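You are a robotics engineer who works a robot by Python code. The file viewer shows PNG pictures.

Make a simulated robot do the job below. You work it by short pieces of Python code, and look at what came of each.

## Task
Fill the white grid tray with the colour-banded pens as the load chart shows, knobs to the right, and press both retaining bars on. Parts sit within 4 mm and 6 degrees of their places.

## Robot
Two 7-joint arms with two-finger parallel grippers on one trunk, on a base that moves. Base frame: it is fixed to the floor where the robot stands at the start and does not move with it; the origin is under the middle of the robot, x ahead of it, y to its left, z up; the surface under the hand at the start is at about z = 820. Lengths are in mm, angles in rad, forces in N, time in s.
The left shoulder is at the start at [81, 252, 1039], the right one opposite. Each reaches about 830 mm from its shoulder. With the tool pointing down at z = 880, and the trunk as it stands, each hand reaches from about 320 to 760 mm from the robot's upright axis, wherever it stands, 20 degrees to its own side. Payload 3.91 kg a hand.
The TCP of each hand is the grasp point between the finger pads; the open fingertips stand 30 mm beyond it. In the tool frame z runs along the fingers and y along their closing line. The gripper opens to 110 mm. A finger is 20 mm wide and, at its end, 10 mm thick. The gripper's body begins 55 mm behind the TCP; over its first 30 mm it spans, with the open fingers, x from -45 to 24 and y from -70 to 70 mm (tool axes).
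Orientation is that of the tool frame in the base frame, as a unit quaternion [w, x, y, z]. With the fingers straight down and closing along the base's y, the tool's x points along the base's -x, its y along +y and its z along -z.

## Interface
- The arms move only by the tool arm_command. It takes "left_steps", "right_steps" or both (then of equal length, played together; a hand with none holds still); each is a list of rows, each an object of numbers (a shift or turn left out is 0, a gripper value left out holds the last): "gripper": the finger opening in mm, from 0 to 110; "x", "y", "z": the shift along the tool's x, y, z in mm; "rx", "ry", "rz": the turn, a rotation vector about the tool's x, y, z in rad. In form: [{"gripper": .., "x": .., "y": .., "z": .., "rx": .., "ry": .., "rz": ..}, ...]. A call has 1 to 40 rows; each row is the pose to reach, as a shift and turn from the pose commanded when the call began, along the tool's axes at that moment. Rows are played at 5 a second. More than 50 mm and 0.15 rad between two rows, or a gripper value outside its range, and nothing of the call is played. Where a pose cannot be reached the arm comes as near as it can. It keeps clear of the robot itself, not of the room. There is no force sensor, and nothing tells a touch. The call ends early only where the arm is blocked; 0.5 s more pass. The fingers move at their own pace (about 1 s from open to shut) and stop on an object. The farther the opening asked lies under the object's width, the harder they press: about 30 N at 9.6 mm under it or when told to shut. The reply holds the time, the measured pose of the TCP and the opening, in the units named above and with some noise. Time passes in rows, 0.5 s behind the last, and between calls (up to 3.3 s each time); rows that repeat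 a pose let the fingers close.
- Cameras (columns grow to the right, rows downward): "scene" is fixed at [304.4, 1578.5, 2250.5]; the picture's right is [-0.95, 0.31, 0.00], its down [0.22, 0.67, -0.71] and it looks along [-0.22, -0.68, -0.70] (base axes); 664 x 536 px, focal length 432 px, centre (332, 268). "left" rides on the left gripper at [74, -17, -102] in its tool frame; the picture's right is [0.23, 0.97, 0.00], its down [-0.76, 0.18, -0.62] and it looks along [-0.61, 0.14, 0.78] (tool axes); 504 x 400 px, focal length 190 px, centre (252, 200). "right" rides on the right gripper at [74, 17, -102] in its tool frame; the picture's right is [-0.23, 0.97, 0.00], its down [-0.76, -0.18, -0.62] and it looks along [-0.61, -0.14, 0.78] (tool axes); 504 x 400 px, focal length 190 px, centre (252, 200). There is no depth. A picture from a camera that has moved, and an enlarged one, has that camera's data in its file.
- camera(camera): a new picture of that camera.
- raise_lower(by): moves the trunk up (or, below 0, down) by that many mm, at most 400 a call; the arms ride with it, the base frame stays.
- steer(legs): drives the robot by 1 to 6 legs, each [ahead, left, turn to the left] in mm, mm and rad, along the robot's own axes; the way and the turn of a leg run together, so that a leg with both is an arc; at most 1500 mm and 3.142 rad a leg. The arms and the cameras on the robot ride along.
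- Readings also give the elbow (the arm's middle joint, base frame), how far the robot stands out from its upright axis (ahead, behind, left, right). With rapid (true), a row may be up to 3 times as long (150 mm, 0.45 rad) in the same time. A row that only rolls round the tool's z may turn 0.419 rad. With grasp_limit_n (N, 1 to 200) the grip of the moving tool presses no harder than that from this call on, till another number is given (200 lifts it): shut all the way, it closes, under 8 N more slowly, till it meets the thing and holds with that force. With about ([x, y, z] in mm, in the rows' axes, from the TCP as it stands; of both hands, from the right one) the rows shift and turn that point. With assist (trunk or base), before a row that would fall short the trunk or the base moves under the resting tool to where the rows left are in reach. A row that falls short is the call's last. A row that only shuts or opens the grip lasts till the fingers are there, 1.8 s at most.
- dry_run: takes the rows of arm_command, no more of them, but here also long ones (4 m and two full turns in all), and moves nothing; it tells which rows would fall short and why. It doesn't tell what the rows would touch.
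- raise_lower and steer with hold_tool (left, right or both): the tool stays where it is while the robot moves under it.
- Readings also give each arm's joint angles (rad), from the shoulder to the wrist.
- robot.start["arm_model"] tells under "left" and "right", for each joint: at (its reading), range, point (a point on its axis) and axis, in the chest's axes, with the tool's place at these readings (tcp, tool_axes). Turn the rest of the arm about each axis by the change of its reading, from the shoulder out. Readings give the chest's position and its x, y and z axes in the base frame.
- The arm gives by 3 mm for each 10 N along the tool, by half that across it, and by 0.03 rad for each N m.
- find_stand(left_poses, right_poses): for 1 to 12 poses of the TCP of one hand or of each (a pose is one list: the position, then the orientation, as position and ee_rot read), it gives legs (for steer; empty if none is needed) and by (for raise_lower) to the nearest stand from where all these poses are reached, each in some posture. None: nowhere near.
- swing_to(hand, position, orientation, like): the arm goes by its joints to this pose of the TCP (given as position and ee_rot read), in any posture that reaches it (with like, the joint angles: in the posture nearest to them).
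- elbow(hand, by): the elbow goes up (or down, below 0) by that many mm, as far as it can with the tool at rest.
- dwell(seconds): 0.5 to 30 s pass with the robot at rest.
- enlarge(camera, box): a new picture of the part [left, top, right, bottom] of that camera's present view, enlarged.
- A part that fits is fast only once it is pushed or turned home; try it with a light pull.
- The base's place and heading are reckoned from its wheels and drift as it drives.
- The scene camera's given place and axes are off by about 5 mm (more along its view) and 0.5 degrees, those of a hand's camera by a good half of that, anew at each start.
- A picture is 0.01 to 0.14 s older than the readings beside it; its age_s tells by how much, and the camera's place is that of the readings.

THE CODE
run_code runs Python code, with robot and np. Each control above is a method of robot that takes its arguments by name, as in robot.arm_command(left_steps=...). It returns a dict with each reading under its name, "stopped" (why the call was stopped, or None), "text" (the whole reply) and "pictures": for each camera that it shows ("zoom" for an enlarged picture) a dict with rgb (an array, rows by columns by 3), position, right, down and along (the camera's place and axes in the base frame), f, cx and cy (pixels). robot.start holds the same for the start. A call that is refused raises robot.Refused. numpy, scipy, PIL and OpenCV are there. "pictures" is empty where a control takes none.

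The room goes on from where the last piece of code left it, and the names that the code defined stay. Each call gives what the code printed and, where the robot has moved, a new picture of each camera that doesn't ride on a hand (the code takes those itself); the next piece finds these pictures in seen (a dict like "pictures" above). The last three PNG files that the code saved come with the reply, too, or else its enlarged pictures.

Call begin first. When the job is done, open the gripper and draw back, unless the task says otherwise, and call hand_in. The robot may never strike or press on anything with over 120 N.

Request:
begin()

```text
The code runs in /workdir/runs/start0.
t: 0.0
left_position: [518.6, 228.4, 1161.4]
left_ee_rot: [0.0, 0.0, 1.0, 0.0]
left_gripper_width: 110.1
left_joint angles: [2.779, 0.599, -1.574, 1.344, 2.021, -2.011, 0.846]
left_elbow: [320.1, 414.1, 1207.2]
right_position: [347.1, -113.6, 1087.2]
right_ee_rot: [-0.001, 0.0, 1.0, -0.001]
right_gripper_width: 109.8
right_joint angles: [2.414, 0.487, -1.033, 2.056, -1.016, 2.011, -1.382]
right_elbow: [373.1, -381.7, 1131.1]
trunk travel left (down, up): [-300.0, 214.0]
robot x, y, heading: [-2.7, -1.2, 0.001]
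stands out: [572.0, 316.0, 483.0, 459.0]
chest position: [64.1, 0.9, 1051.0]
chest axes: [[0.8328, 0.0, -0.5536], [0.0, 1.0, 0.0], [0.5536, 0.0, 0.8328]]
at 0 s; pictures: scene
```

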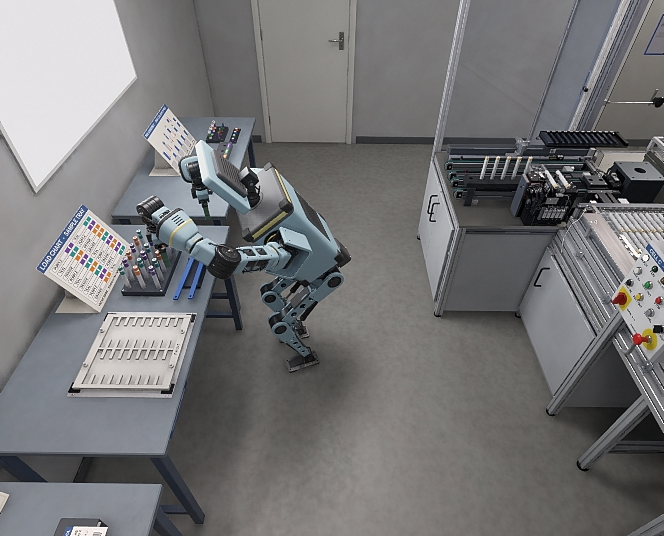

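```python
from PIL import Image
import json
def save(p,name,s=1):
    im=Image.fromarray(np.asarray(p['rgb']).astype(np.uint8))
    if s!=1: im=im.resize((int(im.width*s),int(im.height*s)),Image.LANCZOS)
    im.save(name)
r=robot.camera(camera='left'); save(r['pictures']['left'],'l.png',2); print(r['text'])
print({k:v for k,v in r['pictures']['left'].items() if k!='rgb'})
r=robot.camera(camera='right'); save(r['pictures']['right'],'r.png',2)
r=robot.enlarge(camera='scene',box=[20,180,240,410]); save(r['pictures']['zoom'],'z.png'); print(r['pictures']['zoom']['rgb'].shape)
print(robot.start['arm_model'])
print(robot.start.keys())
```

```text
taken
{'position': array([ 445.5,  212.5, 1263.1]), 'right': array([-2.253e-01,  9.743e-01,  6.000e-04]), 'down': array([0.7623, 0.1759, 0.6228]), 'along': array([ 0.6067,  0.1408, -0.7824]), 'f': 190.1, 'cx': 252.0, 'cy': 200.0, 'age_s': 0.042}
(536, 664, 3)
{'left': {'at': [2.77769, 0.59865, -1.57341, 1.34355, 2.02179, -2.0101, 0.84648], 'range': [[-1.15192, 2.96706], [-0.40143, 2.56563], [-2.56563, 2.56563], [0.03491, 2.51327], [-2.86234, 2.86234], [-2.00713, 2.00713], [-3.00197, 3.00197]], 'point': [[20.0, 182.0, 0.0], [20.0, 252.0, 0.0], [49.4, 308.3, 77.1], [123.9, 414.8, 272.7], [157.1, 370.2, 359.2], [212.2, 228.6, 502.5], [242.7, 228.6, 456.7]], 'axis': [[0.0, -1.0, 0.0], [-0.9345, 0.0, 0.3559], [-0.294, -0.5636, -0.772], [0.934, 0.0022, -0.3572], [-0.264, 0.6779, -0.6861], [-0.6238, -0.6626, -0.4146], [-0.5536, 0.0, 0.8328]], 'slides': [False, False, False, False, False, False, False], 'tcp': [317.4, 228.6, 344.2], 'tool_axes': [[-0.8328, 0.0001, -0.5536], [0.0, 1.0, 0.0], [0.5536, 0.0, -0.8328]]}, 'right': {'at': [2.41379, 0.48764, -1.03236, 2.05565, -1.01648, 2.00992, -1.38265], 'range': [[-1.15192, 2.96706], [-0.40143, 2.56563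], [-2.56563, 2.56563], [0.03491, 2.51327], [-2.86234, 2.86234], [-2.00713, 2.00713], [-3.00197, 3.00197]], 'point': [[20.0, -182.0, 0.0], [20.0, -252.0, 0.0], [78.7, -298.8, 65.9], [212.1, -385.2, 238.8], [189.2, -299.6, 290.8], [110.6, -113.8, 345.1], [141.1, -113.8, 299.3]], 'axis': [[0.0, -1.0, 0.0], [0.7466, 0.0, -0.6653], [0.5877, -0.4685, 0.6596], [-0.8008, -0.453, 0.3918], [-0.3759, 0.8894, 0.2601], [-0.818, -0.1866, -0.5442], [0.554, -0.0005, -0.8325]], 'slides': [False, False, False, False, False, False, False], 'tcp': [215.9, -113.9, 186.9], 'tool_axes': [[-0.8325, 0.0005, -0.554], [0.0007, 1.0, -0.0001], [0.554, -0.0005, -0.8325]]}}
dict_keys(['stopped', 'text', 't', 'left_position', 'left_ee_rot', 'left_gripper_width', 'left_joint angles', 'left_elbow', 'right_position', 'right_ee_rot', 'right_gripper_width', 'right_joint angles', 'right_elbow', 'trunk travel left (down, up)', 'robot x, y, heading', 'stands out', 'chest position', 'chest axes', 'pictures', 'arm_model'])
at 0 s; pictures: l.png, r.png, z.png
```

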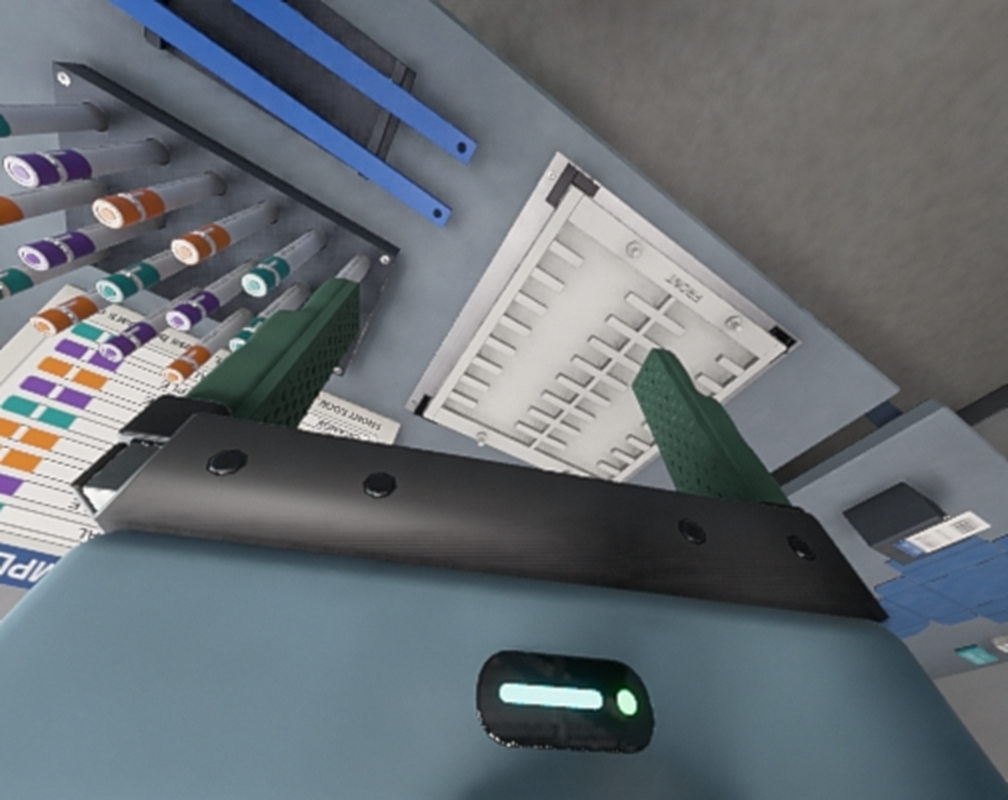

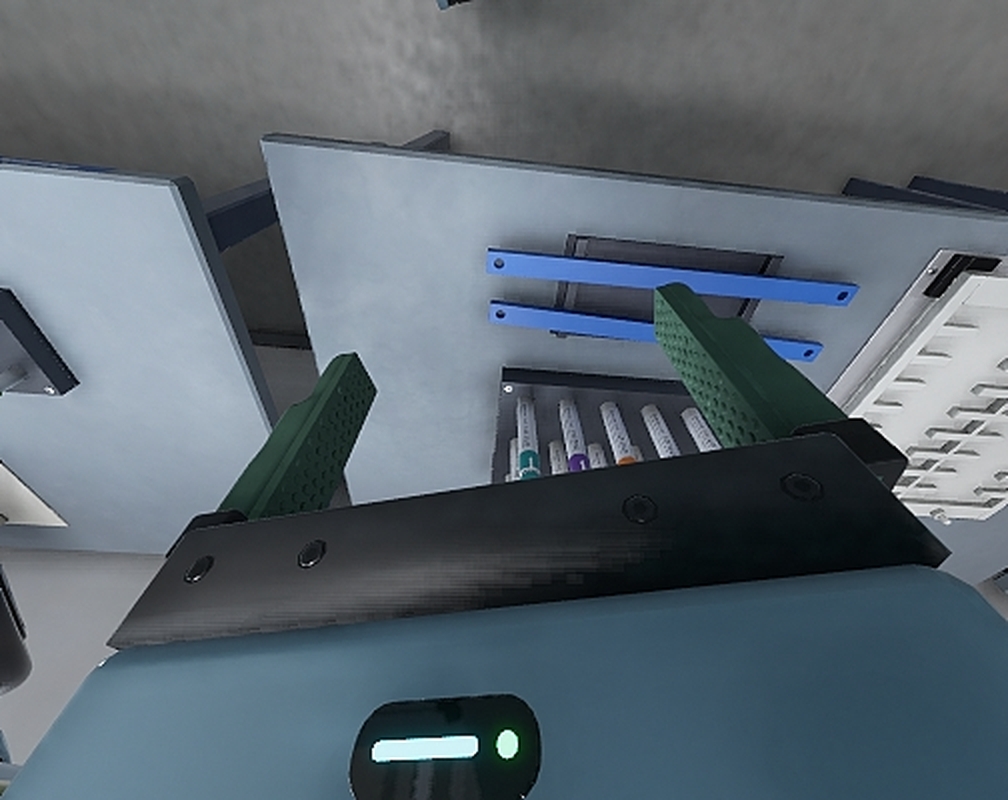

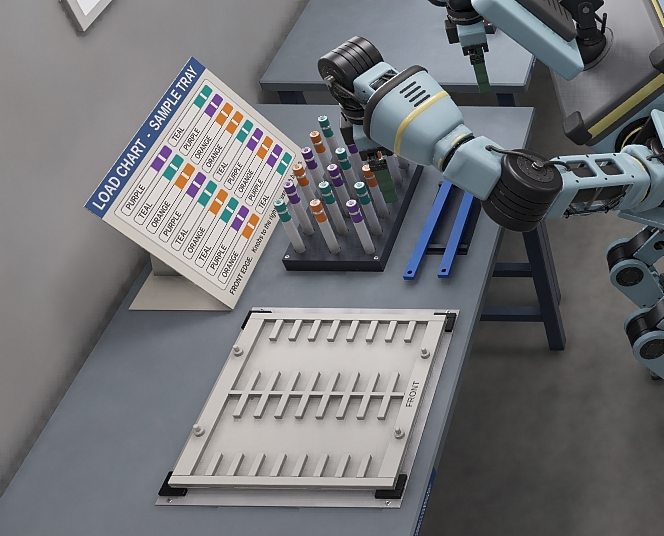

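```python
Z={}
for n,b in dict(chart=[30,195,150,315],rack=[105,205,215,315],tray=[60,290,205,410]).items():
    r=robot.enlarge(camera='scene',box=b); Z[n]=r['pictures']['zoom']; save(Z[n],n+'.png',1.6)
    print({k:v for k,v in Z[n].items() if k!='rgb'},Z[n]['rgb'].shape)
print({k:v for k,v in robot.start['pictures']['scene'].items() if k!='rgb'})
```

```text
{'position': array([ 304.4, 1578.5, 2250.5]), 'right': array([-0.9497,  0.3132,  0.    ]), 'down': array([ 0.2194,  0.6652, -0.7137]), 'along': array([-0.2235, -0.6778, -0.7005]), 'f': 1931.0, 'cx': 1412.9, 'cy': 326.1, 'age_s': 0.078} (536, 664, 3)
{'position': array([ 304.4, 1578.5, 2250.5]), 'right': array([-0.9497,  0.3132,  0.    ]), 'down': array([ 0.2194,  0.6652, -0.7137]), 'along': array([-0.2235, -0.6778, -0.7005]), 'f': 2106.5, 'cx': 1170.1, 'cy': 307.0, 'age_s': 0.078} (536, 664, 3)
{'position': array([ 304.4, 1578.5, 2250.5]), 'right': array([-0.9497,  0.3132,  0.    ]), 'down': array([ 0.2194,  0.6652, -0.7137]), 'along': array([-0.2235, -0.6778, -0.7005]), 'f': 1931.0, 'cx': 1223.1, 'cy': -98.3, 'age_s': 0.078} (536, 664, 3)
{'position': array([ 304.4, 1578.5, 2250.5]), 'right': array([-0.9497,  0.3132,  0.    ]), 'down': array([ 0.2194,  0.6652, -0.7137]), 'along': array([-0.2235, -0.6778, -0.7005]), 'f': 432.3, 'cx': 332.0, 'cy': 268.0, 'age_s': 0.078}
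at 0 s; pictures: chart.png, rack.png, tray.png
```

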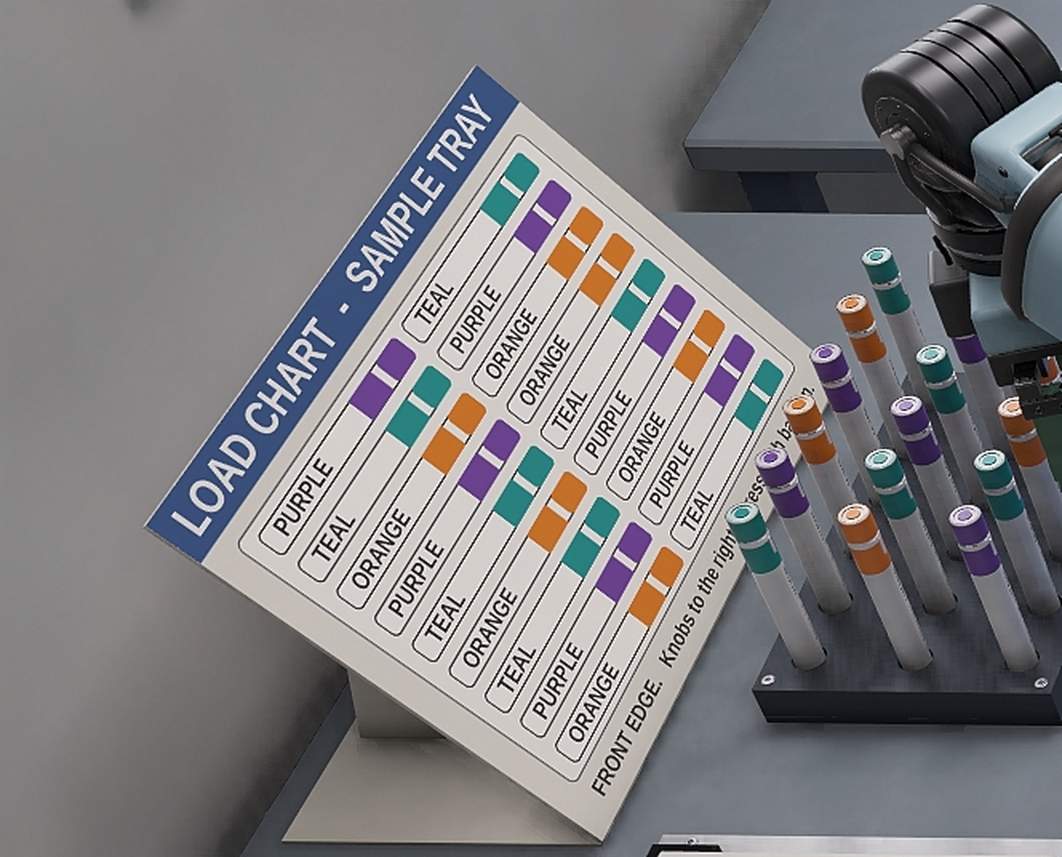

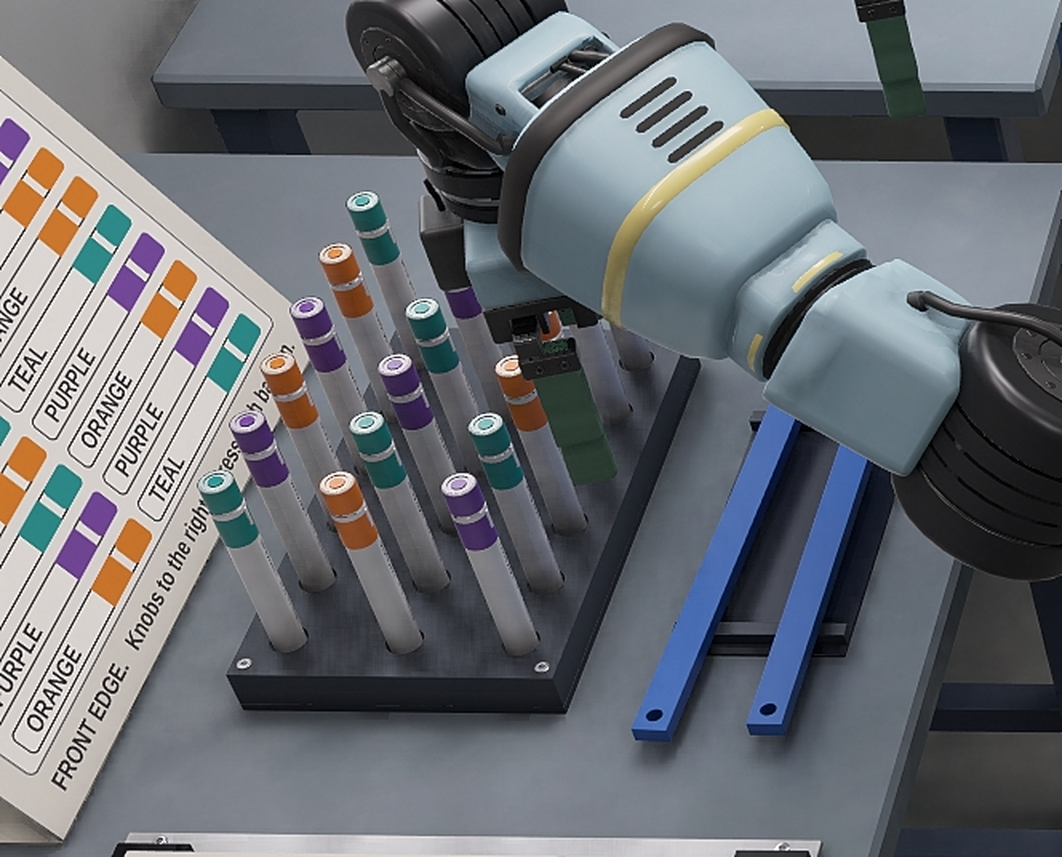

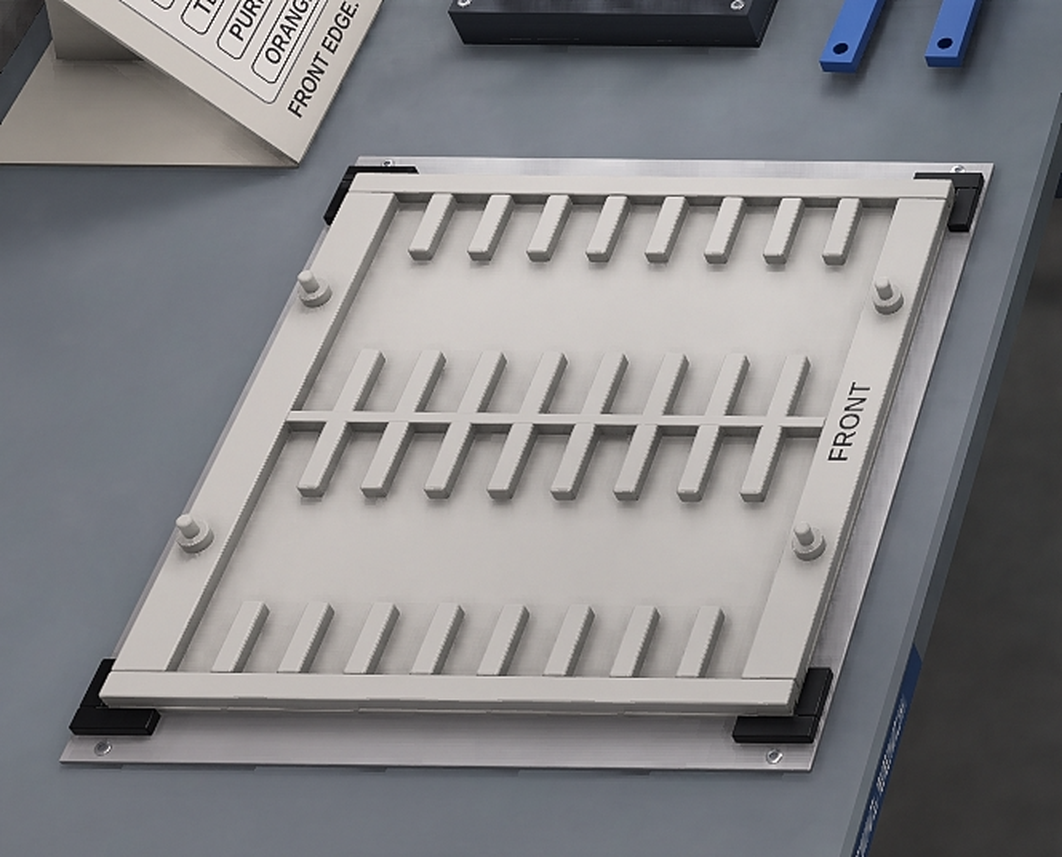

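```python
np.set_printoptions(precision=1,suppress=True,linewidth=150)
def ray(p,u,v):
    d=np.array(p['along'])+np.array(p['right'])*(u-p['cx'])/p['f']+np.array(p['down'])*(v-p['cy'])/p['f']
    return np.array(p['position'],float),d/np.linalg.norm(d)
def bp(p,u,v,z):
    o,d=ray(p,u,v); return o+d*(z-o[2])/d[2]
def proj(p,X):
    X=np.asarray(X,float)-np.array(p['position']); zz=X@np.array(p['along'])
    return np.stack([p['cx']+p['f']*(X@np.array(p['right']))/zz,p['cy']+p['f']*(X@np.array(p['down']))/zz],-1)
for n,(u,v),z in [('plate BR',(358,157),823),('plate FR',(993,163),823),('plate FL',(810,768),823),('plate BL',(61,762),823),
  ('pin BR',(306,274),855),('pin FR',(882,282),855),('pin FL',(802,527),855),('pin BL',(185,519),855)]:
    print(n,bp(Z['tray'],u/1.6,v/1.6,z))
for n,(u,v),z in [('rack BL',(241,710),820),('rack FL',(566,712),820),('rack FLtop',(556,681),845),('rack BLtop',(228,674),845),('rack FR top',(700,360),845),('hole',(289,640),845),('hole',(404,641),845),('hole',(521,644),845),('hole',(546,580),845),('hole',(569,521),845),('hole',(636,358),845),('barhole',(654,715),845),('barhole',(767,709),845)]:
    print(n,bp(Z['rack'],u/1.6,v/1.6,z))
for z in [940,960,980]:
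  for u,v in [(217,484),(338,485),(460,486),(363,202)]: print(z,bp(Z['rack'],u/1.6,v/1.6,z))
S=robot.start['pictures']['scene']
for u,v in [(165,455),(0,455),(228,227),(115,225)]: print(bp(S,u,v,820))
```

```text
plate BR [840.5 152.6 823. ]
plate FR [480.5 276.2 823. ]
plate FL [608.5 649.7 823. ]
plate BL [968.3 527.5 823. ]
pin BR [853.1 266.4 855. ]
pin FR [544.7 374.  855. ]
pin FL [597.1 526.  855. ]
pin BL [905.8 419.  855. ]
rack BL [784.   72.6 820. ]
rack FL [608.6 132.  820. ]
rack FLtop [607.5 131.3 845. ]
rack BLtop [782.9  67.9 845. ]
rack FR top [ 509.7 -119.3  845. ]
hole [750.4  51.  845. ]
hole [688.2  72.3 845. ]
hole [625.   95.6 845. ]
hole [609.1  47.5 845. ]
hole [594.    1.6 845. ]
hole [ 547.2 -133.6  845. ]
barhole [556.8 175.  845. ]
barhole [496.6 190.1 845. ]
940 [758.9  16.7 940. ]
940 [695.   38.6 940. ]
940 [630.6  60.7 940. ]
940 [ 679.4 -215.5  940. ]
960 [752.   40.5 960. ]
960 [689.   62.1 960. ]
960 [625.6  83.8 960. ]
960 [ 673.7 -188.1  960. ]
980 [745.   64.3 980. ]
980 [683.1  85.6 980. ]
980 [620.6 107.  980. ]
980 [ 667.9 -160.8  980. ]
[642.1 854.1 820. ]
[1155.9  684.7  820. ]
[ 268.6 -266.6  820. ]
[ 830.2 -469.3  820. ]
at 0 s; pictures: none, as the robot has not moved
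```

```python
import time
from scipy.spatial.transform import Rotation as Rot
from scipy.optimize import least_squares
th=np.radians(-19.0)
EA=np.array([np.cos(th),np.sin(th),0]);EB=np.array([-np.sin(th),np.cos(th),0]);EZ=np.array([0,0,1.])
RB=np.stack([EA,EB,EZ],1)
def toB(X): return np.asarray(X)@RB
for n,(u,v),z in [('chart FL',(601,841),820),('chart BL',(283,840),820)]:
    print(n,toB(bp(Z['chart'],u/1.6,v/1.6,z)))
# chart top-left: same b as FL
o,d=ray(Z['chart'],144/1.6,524/1.6); b0=toB(bp(Z['chart'],601/1.6,841/1.6,820))[1]
t=(b0-o@EB)/(d@EB); TL=toB(o+t*d); print('TL',TL)
print('TR',toB(bp(Z['chart'],477/1.6,66/1.6,TL[2])))
AM=robot.start['arm_model']
def fk(q,h='left',full=False):
    m=AM[h]; R=np.eye(3); t=np.zeros(3); pts=[]
    for i in range(7):
        p=np.array(m['point'][i]); ax=np.array(m['axis'][i]); ax=ax/np.linalg.norm(ax)
        pts.append(R@p+t)
        Ri=Rot.from_rotvec(ax*(q[i]-m['at'][i])).as_matrix()
        t=t+R@(p-Ri@p); R=R@Ri
    P=R@np.array(m['tcp'])+t; Rt=R@np.array(m['tool_axes']).T
    return (P,Rt,pts) if full else (P,Rt)
CP=np.array(robot.start['chest position']);CR=np.array(robot.start['chest axes']).T
P,Rt,pts=fk(robot.start['left_joint angles'],full=True); print(CP+CR@P,CR@Rt,[CP+CR@p for p in pts])
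r=robot.enlarge(camera='left',box=[0,0,252,200]); save(r['pictures']['zoom'],'a.png',2);print(r['pictures']['zoom']['rgb'].shape)
r=robot.enlarge(camera='scene',box=[170,130,370,390]); save(r['pictures']['zoom'],'b.png',1.6)
r=robot.enlarge(camera='scene',box=[85,245,145,315]); save(r['pictures']['zoom'],'c.png',1.6)
```

```text
chart FL [781.8 419.8 820. ]
chart BL [972.4 421.5 820. ]
TL [ 929.4  419.8 1083.9]
TR [ 926.3    5.2 1083.9]
[ 518.8  229.9 1162.3] [[-1. -0.  0.]
 [ 0.  1.  0.]
 [-0.  0. -1.]] [array([  80.8,  182.9, 1039.9]), array([  80.8,  252.9, 1039.9]), array([ 147.8,  309.2, 1087.9]), array([ 318. ,  415.8, 1209.8]), array([ 393.5,  371.2, 1263.5]), array([ 518.6,  229.6, 1352.4]), array([ 518.7,  229.7, 1297.4])]
(400, 504, 3)
at 0 s; pictures: a.png, b.png, c.png
```

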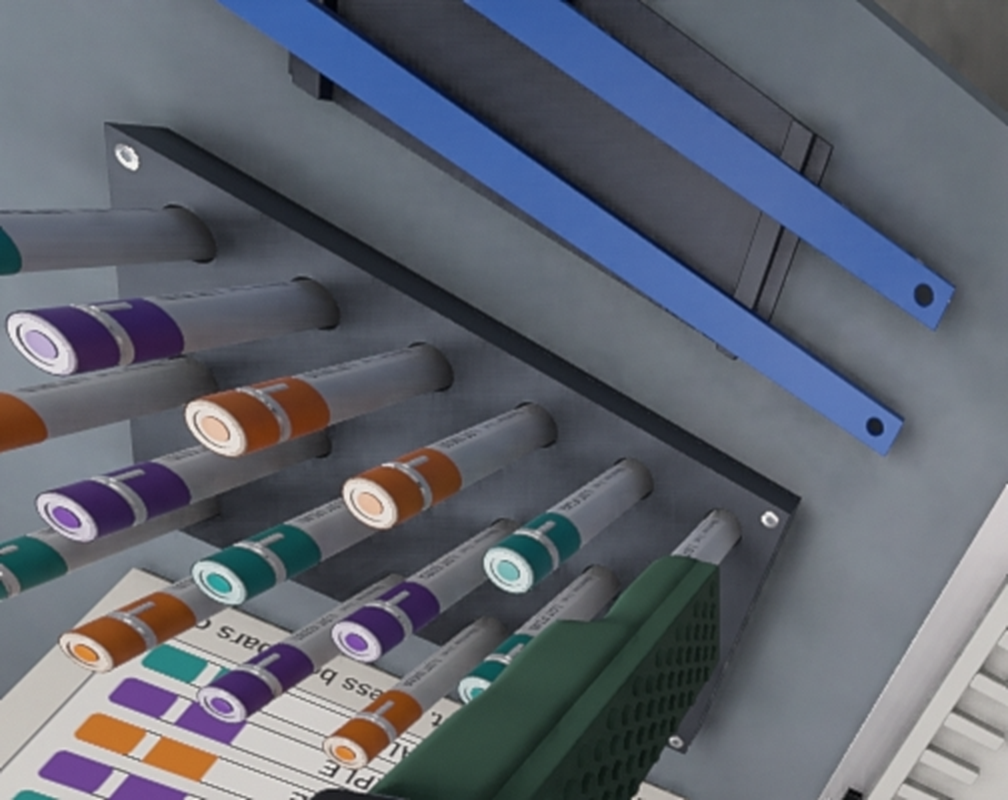

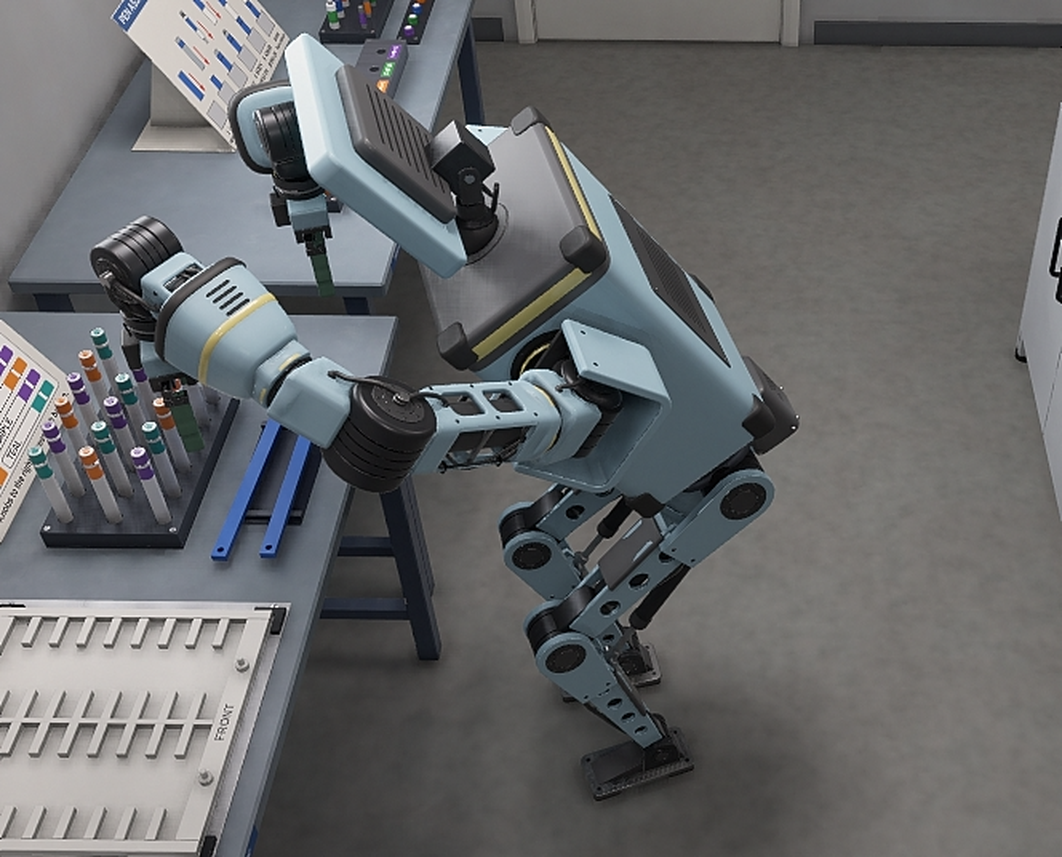

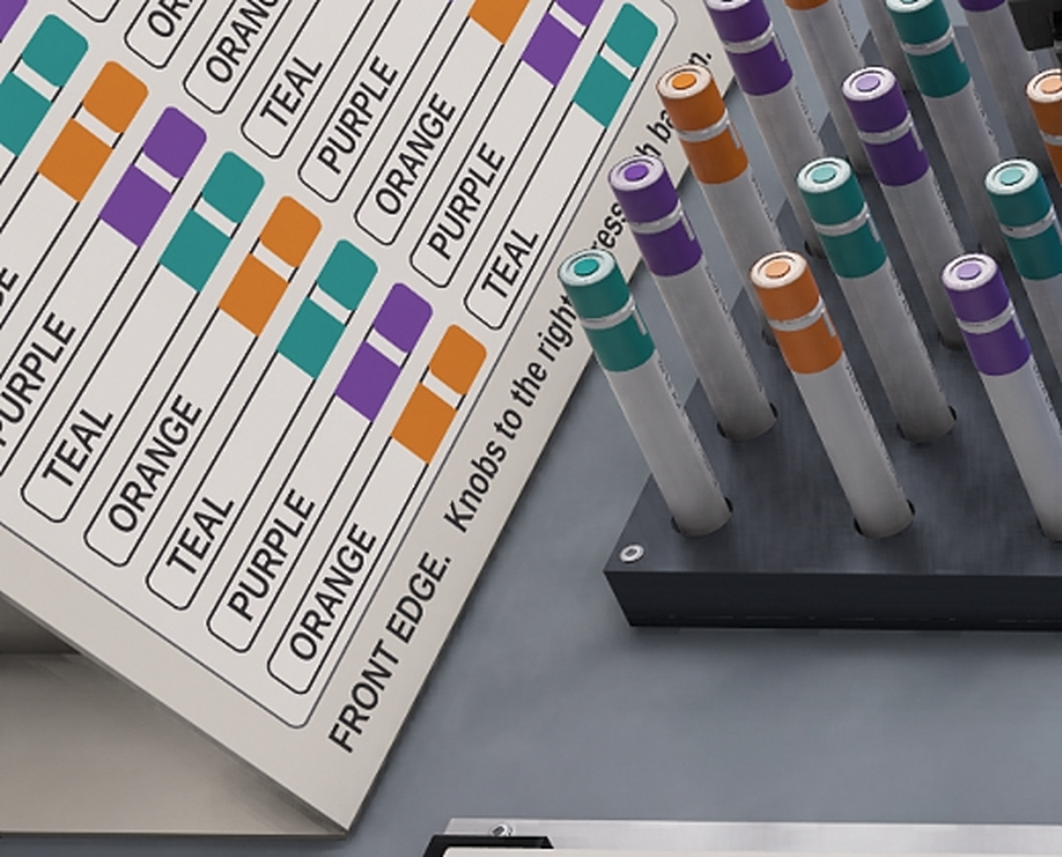

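```python
RNG=np.array(AM['left']['range'])
def Rtool(tilt,yaw=0):
    # bench coords. tilt: angle of tool z from straight down toward -b (right). tool y=-a
    z=np.array([0,-np.sin(tilt),-np.cos(tilt)]); y=np.array([-1.,0,0]); x=np.cross(y,z)
    return Rot.from_rotvec([0,0,yaw]).as_matrix()@np.stack([x,y,z],1)
def ik(Pc,Rc,q0,w=0.02,h='left'):
    rng=np.array(AM[h]['range']); mid=rng.mean(1); half=(rng[:,1]-rng[:,0])/2
    def f(q):
        P,R=fk(q,h)
        return np.r_[(P-Pc)/10,Rot.from_matrix(R@Rc.T).as_rotvec()*20,w*10*((q-mid)/half)**3]
    s=least_squares(f,np.clip(q0,rng[:,0]+1e-3,rng[:,1]-1e-3),bounds=(rng[:,0],rng[:,1]),max_nfev=60)
    return s.x,np.linalg.norm(s.fun[:6])
q0=np.array(robot.start['left_joint angles'])
CP0=CP-np.array([-2.7,-1.2,0])
def test(a0,b0,hd,phi,verbose=False):
    Rh=Rot.from_rotvec([0,0,hd]).as_matrix()
    out=[]
    L=[((a,b,z),Rtool(phi)) for a in (560,692) for b in (52,293) for z in (915,1000)]+[((a,b,z),Rtool(phi-np.pi/2)) for a in (425,688) for b in (531,691) for z in (860,950)]
    for P,R in L:
        Pr=Rh.T@(np.array(P,float)-[a0,b0,0]); Rr=Rh.T@R
        q,e=ik(CR.T@(Pr-CP0),CR.T@Rr,q0)
        m=np.minimum(q-RNG[:,0],RNG[:,1]-q)
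        el=Rh@(CP0+CR@fk(q,full=True)[2][3])+[a0,b0,0]
        if verbose: print(P,np.round(q,2).tolist(),round(e,2),el)
        out.append((e,m.min()))
    out=np.array(out); return round(out[:,0].max(),2),round(out[:,1].min(),2)
for phi in (60,75,90):
  for a0 in (60,120):
    for b0 in (180,260,340):
        print(phi,a0,b0,test(a0,b0,0,np.radians(phi)))
test(120,260,0,np.radians(70),True)
```

```text
60 60 180 (np.float64(1.61), np.float64(0.0))
60 60 260 (np.float64(1.59), np.float64(0.0))
60 60 340 (np.float64(2.3), np.float64(0.0))
60 120 180 (np.float64(2.46), np.float64(0.0))
60 120 260 (np.float64(3.44), np.float64(0.0))
60 120 340 (np.float64(3.85), np.float64(0.0))
75 60 180 (np.float64(0.0), np.float64(0.05))
75 60 260 (np.float64(0.01), np.float64(0.0))
75 60 340 (np.float64(1.55), np.float64(0.0))
75 120 180 (np.float64(2.13), np.float64(0.0))
75 120 260 (np.float64(2.33), np.float64(0.0))
75 120 340 (np.float64(3.14), np.float64(0.0))
90 60 180 (np.float64(0.0), np.float64(0.15))
90 60 260 (np.float64(0.0), np.float64(0.09))
90 60 340 (np.float64(1.81), np.float64(0.0))
90 120 180 (np.float64(1.01), np.float64(0.0))
90 120 260 (np.float64(2.44), np.float64(0.0))
90 120 340 (np.float64(2.04), np.float64(0.0))
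(560, 52, 915) [1.36, -0.07, -0.89, 1.74, 1.09, -1.04, 2.8] 0.0 [447.9 467.6 816.9]
(560, 52, 1000) [2.5, 0.12, -1.86, 1.75, 2.38, -0.07, 2.62] 0.0 [ 520.8  526.5 1143.8]
(560, 293, 915) [1.75, 0.86, -1.29, 2.13, 1.98, -0.58, 2.45] 0.0 [425.7 748.4 954.1]
(560, 293, 1000) [2.0, 0.87, -1.31, 2.14, 2.1, -0.61, 2.58] 0.0 [ 438.2  750.2 1011.4]
(692, 52, 915) [1.82, -0.01, -1.2, 1.16, 1.86, -0.73, 2.34] 0.0 [520.4 483.8 938.4]
(692, 52, 1000) [1.98, -0.0, -1.2, 1.18, 1.91, -0.76, 2.47] 0.0 [533.1 485.4 993.3]
(692, 293, 915) [1.6, 0.54, -0.91, 1.58, 1.97, -1.01, 2.24] 0.0 [465.9 665.6 899.1]
(692, 293, 1000) [1.76, 0.54, -0.88, 1.59, 1.99, -1.06, 2.39] 0.0 [485.1 664.1 940.8]
(425, 531, 860) [2.97, 0.72, -2.46, 2.51, 1.78, -1.3, 3.0] 2.35 [ 401.9  718.6 1214.5]
(425, 531, 950) [2.97, 0.91, -2.04, 2.51, 2.0, -1.67, 3.0] 0.97 [ 369.   760.1 1194. ]
(425, 691, 860) [0.61, 2.01, -0.23, 2.51, 1.47, -1.37, 2.5] 0.56 [ 229.8  818.  1176.4]
(425, 691, 950) [0.87, 2.14, -0.17, 2.49, 1.77, -1.47, 2.33] 0.0 [ 183.5  797.2 1216.4]
(688, 531, 860) [2.32, 0.65, -1.81, 1.61, 1.49, -1.71, 2.51] 0.0 [ 482.9  693.1 1079.3]
(688, 531, 950) [2.52, 0.63, -1.83, 1.57, 1.64, -1.8, 2.44] 0.0 [ 473.3  687.9 1132.8]
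(688, 691, 860) [2.23, 0.97, -1.68, 1.56, 1.32, -1.72, 2.15] 0.0 [ 416.1  771.6 1052.3]
(688, 691, 950) [2.44, 0.94, -1.73, 1.52, 1.43, -1.84, 2.09] 0.0 [ 414.9  766.4 1097.3]
at 0 s; pictures: none, as the robot has not moved
```

```python
r=robot.raise_lower(by=100); print(r['text'])
c=robot.camera(camera='left'); print(c.keys())
for i in range(3):
    r=robot.dwell(seconds=0.5); print(r['left_position'],r['left_ee_rot'],r['chest position'],r['robot x, y, heading'],c['pictures']['left']['position'])
```

```text
t: 1.8
left_position: [519.9, 227.4, 1258.9]
left_ee_rot: [-0.001, 0.0, 1.0, 0.0]
left_gripper_width: 110.1
left_joint angles: [2.665, 0.553, -1.599, 1.248, 2.007, -2.014, 0.785]
left_elbow: [310.4, 399.2, 1306.1]
right_position: [347.6, -113.8, 1185.6]
right_ee_rot: [-0.002, 0.0, 1.0, -0.002]
right_gripper_width: 109.8
right_joint angles: [2.318, 0.492, -1.066, 1.998, -1.04, 2.012, -1.45]
right_elbow: [356.6, -386.3, 1231.2]
trunk travel left (down, up): [-400.0, 114.0]
robot x, y, heading: [-2.6, -1.2, 0.001]
stands out: [573.0, 292.0, 470.0, 459.0]
chest position: [46.7, 0.2, 1143.6]
chest axes: [[0.8904, 0.0, -0.4551], [0.0, 1.0, 0.0], [0.4551, 0.0, 0.8904]]
dict_keys(['stopped', 'text', 'taken', 'pictures'])
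[517.5, 229.5, 1260.9] [-0.001, 0.0, 1.0, 0.0] [46.4, 0.2, 1143.6] [-2.7, -1.2, 0.001] [ 446.   211.5 1362.3]
[517.4, 229.5, 1261.1] [-0.001, 0.0, 1.0, 0.0] [46.3, 0.2, 1143.6] [-2.7, -1.2, 0.001] [ 446.   211.5 1362.3]
[517.4, 229.5, 1261.2] [-0.001, 0.0, 1.0, 0.0] [46.3, 0.2, 1143.6] [-2.7, -1.2, 0.001] [ 446.   211.5 1362.3]
at 3 s; pictures: scene
```

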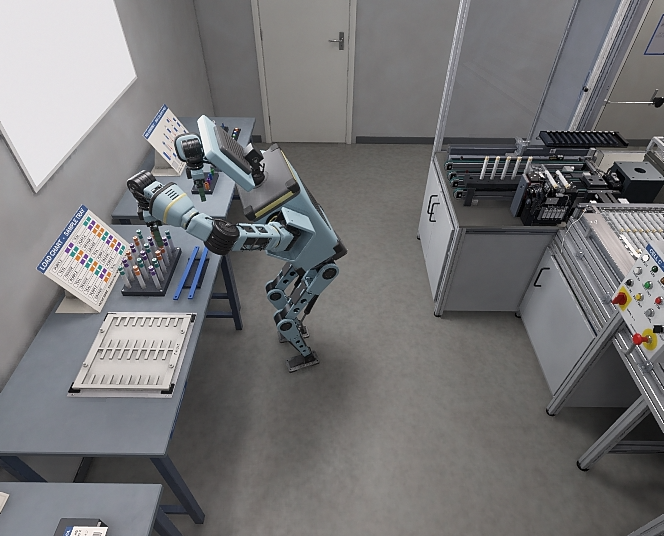

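```python
np.set_printoptions(precision=2,suppress=True,linewidth=150)
CP=np.array(r['chest position']);CR=np.array(r['chest axes']).T; CP0=CP-np.array([-2.7,-1.2,0])
for phi in (78,):
  for a0 in (40,80):
    for b0 in (140,200,260):
      for hd in (0,0.25):
        print(phi,a0,b0,hd,test(a0,b0,hd,np.radians(phi)))
test(60,190,0,np.radians(80),True)
```

```text
78 40 140 0 (np.float64(0.02), np.float64(0.26))
78 40 140 0.25 (np.float64(4.08), np.float64(0.0))
78 40 200 0 (np.float64(0.47), np.float64(0.14))
78 40 200 0.25 (np.float64(5.37), np.float64(0.0))
78 40 260 0 (np.float64(2.2), np.float64(0.04))
78 40 260 0.25 (np.float64(7.74), np.float64(0.0))
78 80 140 0 (np.float64(0.01), np.float64(0.14))
78 80 140 0.25 (np.float64(1.35), np.float64(0.0))
78 80 200 0 (np.float64(0.0), np.float64(0.09))
78 80 200 0.25 (np.float64(2.62), np.float64(0.0))
78 80 260 0 (np.float64(0.01), np.float64(0.05))
78 80 260 0.25 (np.float64(5.07), np.float64(0.0))
(560, 52, 915) [1.26, 0.19, -1.02, 1.48, 1.79, -0.69, 2.11] 0.0 [372.15 481.31 910.81]
(560, 52, 1000) [1.5, 0.27, -1.16, 1.6, 1.85, -0.58, 2.34] 0.0 [414.61 505.58 976.48]
(560, 293, 915) [1.03, 0.66, -0.66, 1.68, 2.1, -1.04, 1.89] 0.01 [293.15 631.74 914.22]
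(560, 293, 1000) [1.21, 0.75, -0.73, 1.79, 2.17, -0.97, 2.06] 0.0 [316.75 655.56 959.64]
(692, 52, 915) [1.51, -0.13, -0.78, 0.6, 1.98, -1.05, 1.62] 0.0 [419.11 378.42 986.16]
(692, 52, 1000) [1.59, -0.05, -0.84, 0.84, 1.97, -0.99, 1.88] 0.0 [ 432.92  404.91 1006.14]
(692, 293, 915) [1.33, 0.31, -0.52, 0.95, 1.95, -1.38, 1.7] 0.0 [387.28 529.4  943.65]
(692, 293, 1000) [1.41, 0.36, -0.54, 1.11, 1.99, -1.35, 1.91] 0.0 [397.66 547.79 968.96]
(425, 531, 860) [1.68, 1.25, -1.48, 2.31, 1.23, -1.61, 2.64] 0.0 [ 251.88  750.06 1089.94]
(425, 531, 950) [2.06, 1.28, -1.59, 2.35, 1.5, -1.72, 2.64] 0.0 [ 251.52  753.41 1136.86]
(425, 691, 860) [0.26, 1.69, -0.15, 2.07, 1.34, -1.29, 2.14] 0.0 [ 163.16  774.44 1162.02]
(425, 691, 950) [0.68, 1.76, -0.32, 2.11, 1.52, -1.46, 2.08] 0.01 [ 143.61  771.96 1193.06]
(688, 531, 860) [1.9, 0.64, -1.59, 1.15, 1.36, -1.51, 2.09] 0.0 [ 407.91  619.35 1093.4 ]
(688, 531, 950) [2.11, 0.66, -1.68, 1.19, 1.5, -1.61, 2.09] 0.0 [ 406.9   625.02 1149.71]
(688, 691, 860) [1.84, 0.77, -1.46, 0.86, 1.31, -1.47, 1.67] 0.0 [ 381.76  653.87 1085.83]
(688, 691, 950) [2.05, 0.8, -1.57, 0.91, 1.4, -1.59, 1.68] 0.0 [ 379.33  662.25 1135.92]
at 3 s; pictures: none, as the robot has not moved
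```

```python
r=robot.steer(legs=[[0,0,-0.3326],[72,172,0]]); print(r['text'])
r=robot.dwell(seconds=1); print(r['text'])
print(toB(r['left_position']),toB(r['right_position']))
```

```text
t: 6.9
left_position: [691.7, 178.9, 1259.7]
left_ee_rot: [-0.001, 0.172, 0.985, 0.0]
left_gripper_width: 110.1
left_joint angles: [2.667, 0.553, -1.599, 1.248, 2.007, -2.016, 0.785]
left_elbow: [551.6, 413.9, 1308.3]
right_position: [414.4, -85.5, 1184.8]
right_ee_rot: [0.0, 0.171, 0.985, 0.0]
right_gripper_width: 109.8
right_joint angles: [2.32, 0.492, -1.066, 1.998, -1.038, 2.012, -1.45]
right_elbow: [330.0, -345.5, 1230.8]
trunk travel left (down, up): [-397.0, 117.0]
robot x, y, heading: [128.0, 139.7, -0.342]
stands out: [572.0, 292.0, 470.0, 459.0]
chest position: [169.3, 122.3, 1143.3]
chest axes: [[0.8383, -0.3006, -0.455], [0.3374, 0.9414, -0.0002], [0.4283, -0.1534, 0.8905]]
t: 7.9
left_position: [691.6, 178.9, 1259.9]
left_ee_rot: [-0.001, 0.172, 0.985, 0.0]
left_gripper_width: 110.1
left_joint angles: [2.667, 0.553, -1.599, 1.248, 2.007, -2.016, 0.785]
left_elbow: [551.6, 413.9, 1308.3]
right_position: [414.2, -85.6, 1184.8]
right_ee_rot: [0.0, 0.171, 0.985, 0.0]
right_gripper_width: 109.8
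right_joint angles: [2.32, 0.492, -1.066, 1.998, -1.038, 2.012, -1.45]
right_elbow: [330.0, -345.5, 1230.8]
trunk travel left (down, up): [-397.0, 117.0]
robot x, y, heading: [128.1, 139.8, -0.342]
stands out: [572.0, 292.0, 470.0, 459.0]
chest position: [169.2, 122.3, 1143.3]
chest axes: [[0.8383, -0.3005, -0.4548], [0.3375, 0.9413, 0.0], [0.4281, -0.1535, 0.8906]]
[ 595.68  394.32 1259.9 ] [ 419.5    53.91 1184.8 ]
at 8 s; pictures: scene
```

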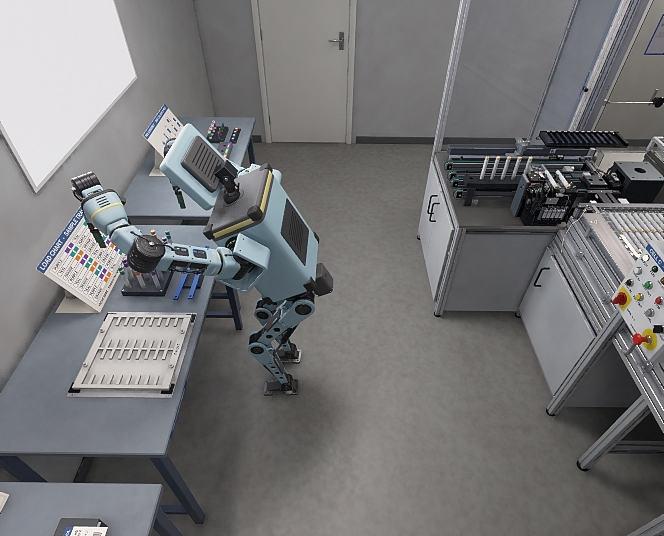

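```python
from scipy.spatial.transform import Slerp
LAST={'r':r}
def q2R(q): return Rot.from_quat([q[1],q[2],q[3],q[0]]).as_matrix()
def R2q(R):
    q=Rot.from_matrix(R).as_quat(); return [q[3],q[0],q[1],q[2]]
def pose(h='left',r=None):
    r=r or LAST['r']; return toB(r[h+'_position']), RB.T@q2R(r[h+'_ee_rot'])
def mkrows(P0,R0,wps,step,rstep):
    rows=[];P,R=P0,R0
    for w in wps:
        P1=np.array(w[0],float); R1=w[1]; st=w[2] if len(w)>2 else step
        rv=Rot.from_matrix(R.T@R1).as_rotvec()
        n=max(1,int(np.ceil(max(np.linalg.norm(P1-P)/st,np.linalg.norm(rv)/rstep))))
        for i in range(1,n+1):
            Pi=P+(P1-P)*i/n; Ri=R@Rot.from_rotvec(rv*i/n).as_matrix()
            rows.append((Pi,Ri))
        P,R=P1,R1
    return rows
def rel(P0,R0,rows,grip=None):
    out=[]
    for Pi,Ri in rows:
        d=R0.T@(Pi-P0); rv=Rot.from_matrix(R0.T@Ri).as_rotvec()
        o=dict(x=d[0],y=d[1],z=d[2],rx=rv[0],ry=rv[1],rz=rv[2]); o={k:float(v) for k,v in o.items()}
        if grip is not None: o['gripper']=float(grip)
        out.append(o)
    return out
class Stop(Exception): pass
def move(wps,h='left',step=35,rstep=0.12,grip=None,hold=1,base=None,check=True,**kw):
    P0,R0=base if base is not None else pose(h)
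    rows=mkrows(P0,R0,wps,step,rstep); rows+= [rows[-1]]*hold
    while rows:
        part,rows=rows[:40],rows[40:]
        r=robot.arm_command(**{h+'_steps':rel(P0,R0,part,grip)},**kw); LAST['r']=r
        if r['stopped']:
            print('STOPPED',r['text'])
            if check: raise Stop(r['stopped'])
            return r
        P0,R0=part[-1]
    return r
def dry(wps,h='left',step=45,rstep=0.14):
    P0,R0=pose(h); rows=mkrows(P0,R0,wps,step,rstep)
    return robot.dry_run(**{h+'_steps':rel(P0,R0,rows[:40])})['text']
def err(P,R,h='left'):
    p,Rm=pose(h); return p-np.array(P), np.degrees(Rot.from_matrix(Rm@R.T).as_rotvec())
def status(h='left'):
    r=LAST['r'];p,Rm=pose(h)
    print('t',r['t'],h,'P',p,'grip',r[h+'_gripper_width'],'q',r[h+'_joint angles'],'elbow',toB(r[h+'_elbow']),'chest',toB(r['chest position']))
def Rdown(yaw=0,pitch=0):
    # yaw=0: camera toward the robot; pitch>0 leans the tool so that the camera looks more straight down
    R=np.diag([-1.,1,-1])
    return Rot.from_rotvec([0,0,yaw]).as_matrix()@R@Rot.from_rotvec([0,pitch,0]).as_matrix()
Pr,Rr=pose('right')
print(dry([((380,-160,1120),Rdown())],'right'))
print(dry([((560,560,1080),Rdown()),((560,610,1000),Rdown(0,0.0))]))
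```

```text
every row is in reach
every row is in reach
at 8 s; pictures: scene
```

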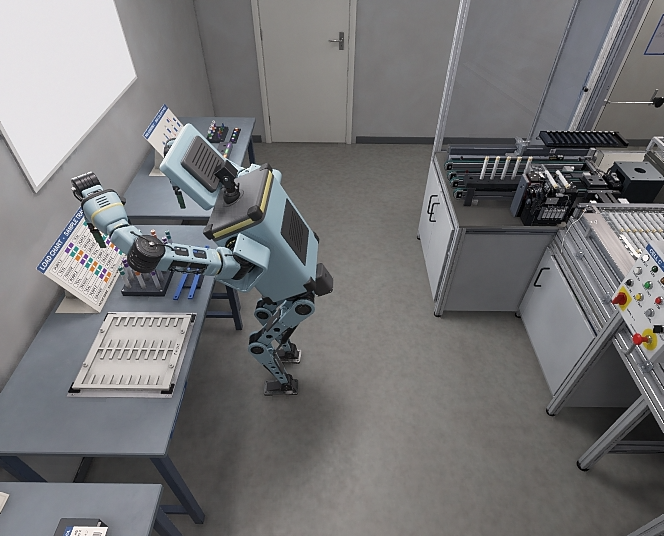

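```python
move([((380,-160,1120),Rdown())],'right'); status('right')
T=(np.array([500,610,1010.]),Rdown())
move([((560,560,1080),Rdown()),T],hold=2); status(); print(err(*T))
CAMW={'left':(504,400),'right':(504,400),'scene':(664,536)}
def hires(cam='left',box=None,k=3):
    W,H=CAMW[cam]
    box=box or [0,0,W,int(H*2/3)]
    tw,thh=W/k,H/k
    nx=int(np.ceil((box[2]-box[0])/tw-1e-6)); ny=int(np.ceil((box[3]-box[1])/thh-1e-6))
    x0=min(box[0],W-nx*tw); y0=min(box[1],H-ny*thh)
    import cv2
    img=np.zeros((ny*H,nx*W,3),np.uint8); out=None
    for j in range(ny):
        for i in range(nx):
            b=[x0+i*tw,y0+j*thh,x0+(i+1)*tw,y0+(j+1)*thh]
            p=robot.enlarge(camera=cam,box=[int(round(v)) for v in b])['pictures']['zoom']
            if out is None: out={kk:p[kk] for kk in p if kk!='rgb'}
            s=out['f']/p['f']
            # continuous coords: pixel i covers [i,i+1]
            M=np.array([[s,0,out['cx']-s*p['cx']+0.5*(s-1)],[0,s,out['cy']-s*p['cy']+0.5*(s-1)]])
            w=cv2.warpAffine(np.asarray(p['rgb']),M,(nx*W,ny*H),flags=cv2.INTER_LINEAR,borderMode=cv2.BORDER_REPLICATE)
            img[j*H:(j+1)*H,i*W:(i+1)*W]=w[j*H:(j+1)*H,i*W:(i+1)*W]
    out['rgb']=img
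    for kk in ('position','right','down','along'): out[kk]=toB(out[kk])
    out['cam']=cam
    if cam!='scene': out['tool']=pose(cam); out['grip']=LAST['r'][cam+'_gripper_width']
    return out
V={}
V['t1']=hires('left',[0,0,504,300],4); save(V['t1'],'t1.png',0.75); print({k:v for k,v in V['t1'].items() if k!='rgb'})
```

```text
t 9.9 right P [ 380.5  -156.87 1120.1 ] grip 109.8 q [2.382, 1.318, -1.283, 2.325, -1.052, 1.946, -2.032] elbow [ 231.35 -396.06 1181.4 ] chest [ 118.07  171.9  1148.1 ]
t 12.7 left P [ 498.01  606.69 1009.1 ] grip 110.1 q [2.384, 1.41, -1.763, 1.965, 1.677, -1.688, 0.571] elbow [ 225.98  744.96 1160.3 ] chest [ 119.85  171.04 1146.  ]
(array([-1.99, -3.31, -0.9 ]), array([0.  , 0.  , 0.13]))
{'position': array([ 424.18,  589.2 , 1113.1 ]), 'right': array([-0.23,  0.97,  0.  ]), 'down': array([0.76, 0.18, 0.62]), 'along': array([ 0.61,  0.14, -0.78]), 'f': 760.6, 'cx': 1008.0, 'cy': 800.0, 'age_s': 0.043, 'cam': 'left', 'tool': (array([ 498.01,  606.69, 1009.1 ]), array([[-1., -0.,  0.],
       [-0.,  1.,  0.],
       [ 0.,  0., -1.]])), 'grip': 110.1}
at 13 s; pictures: scene, t1.png
```

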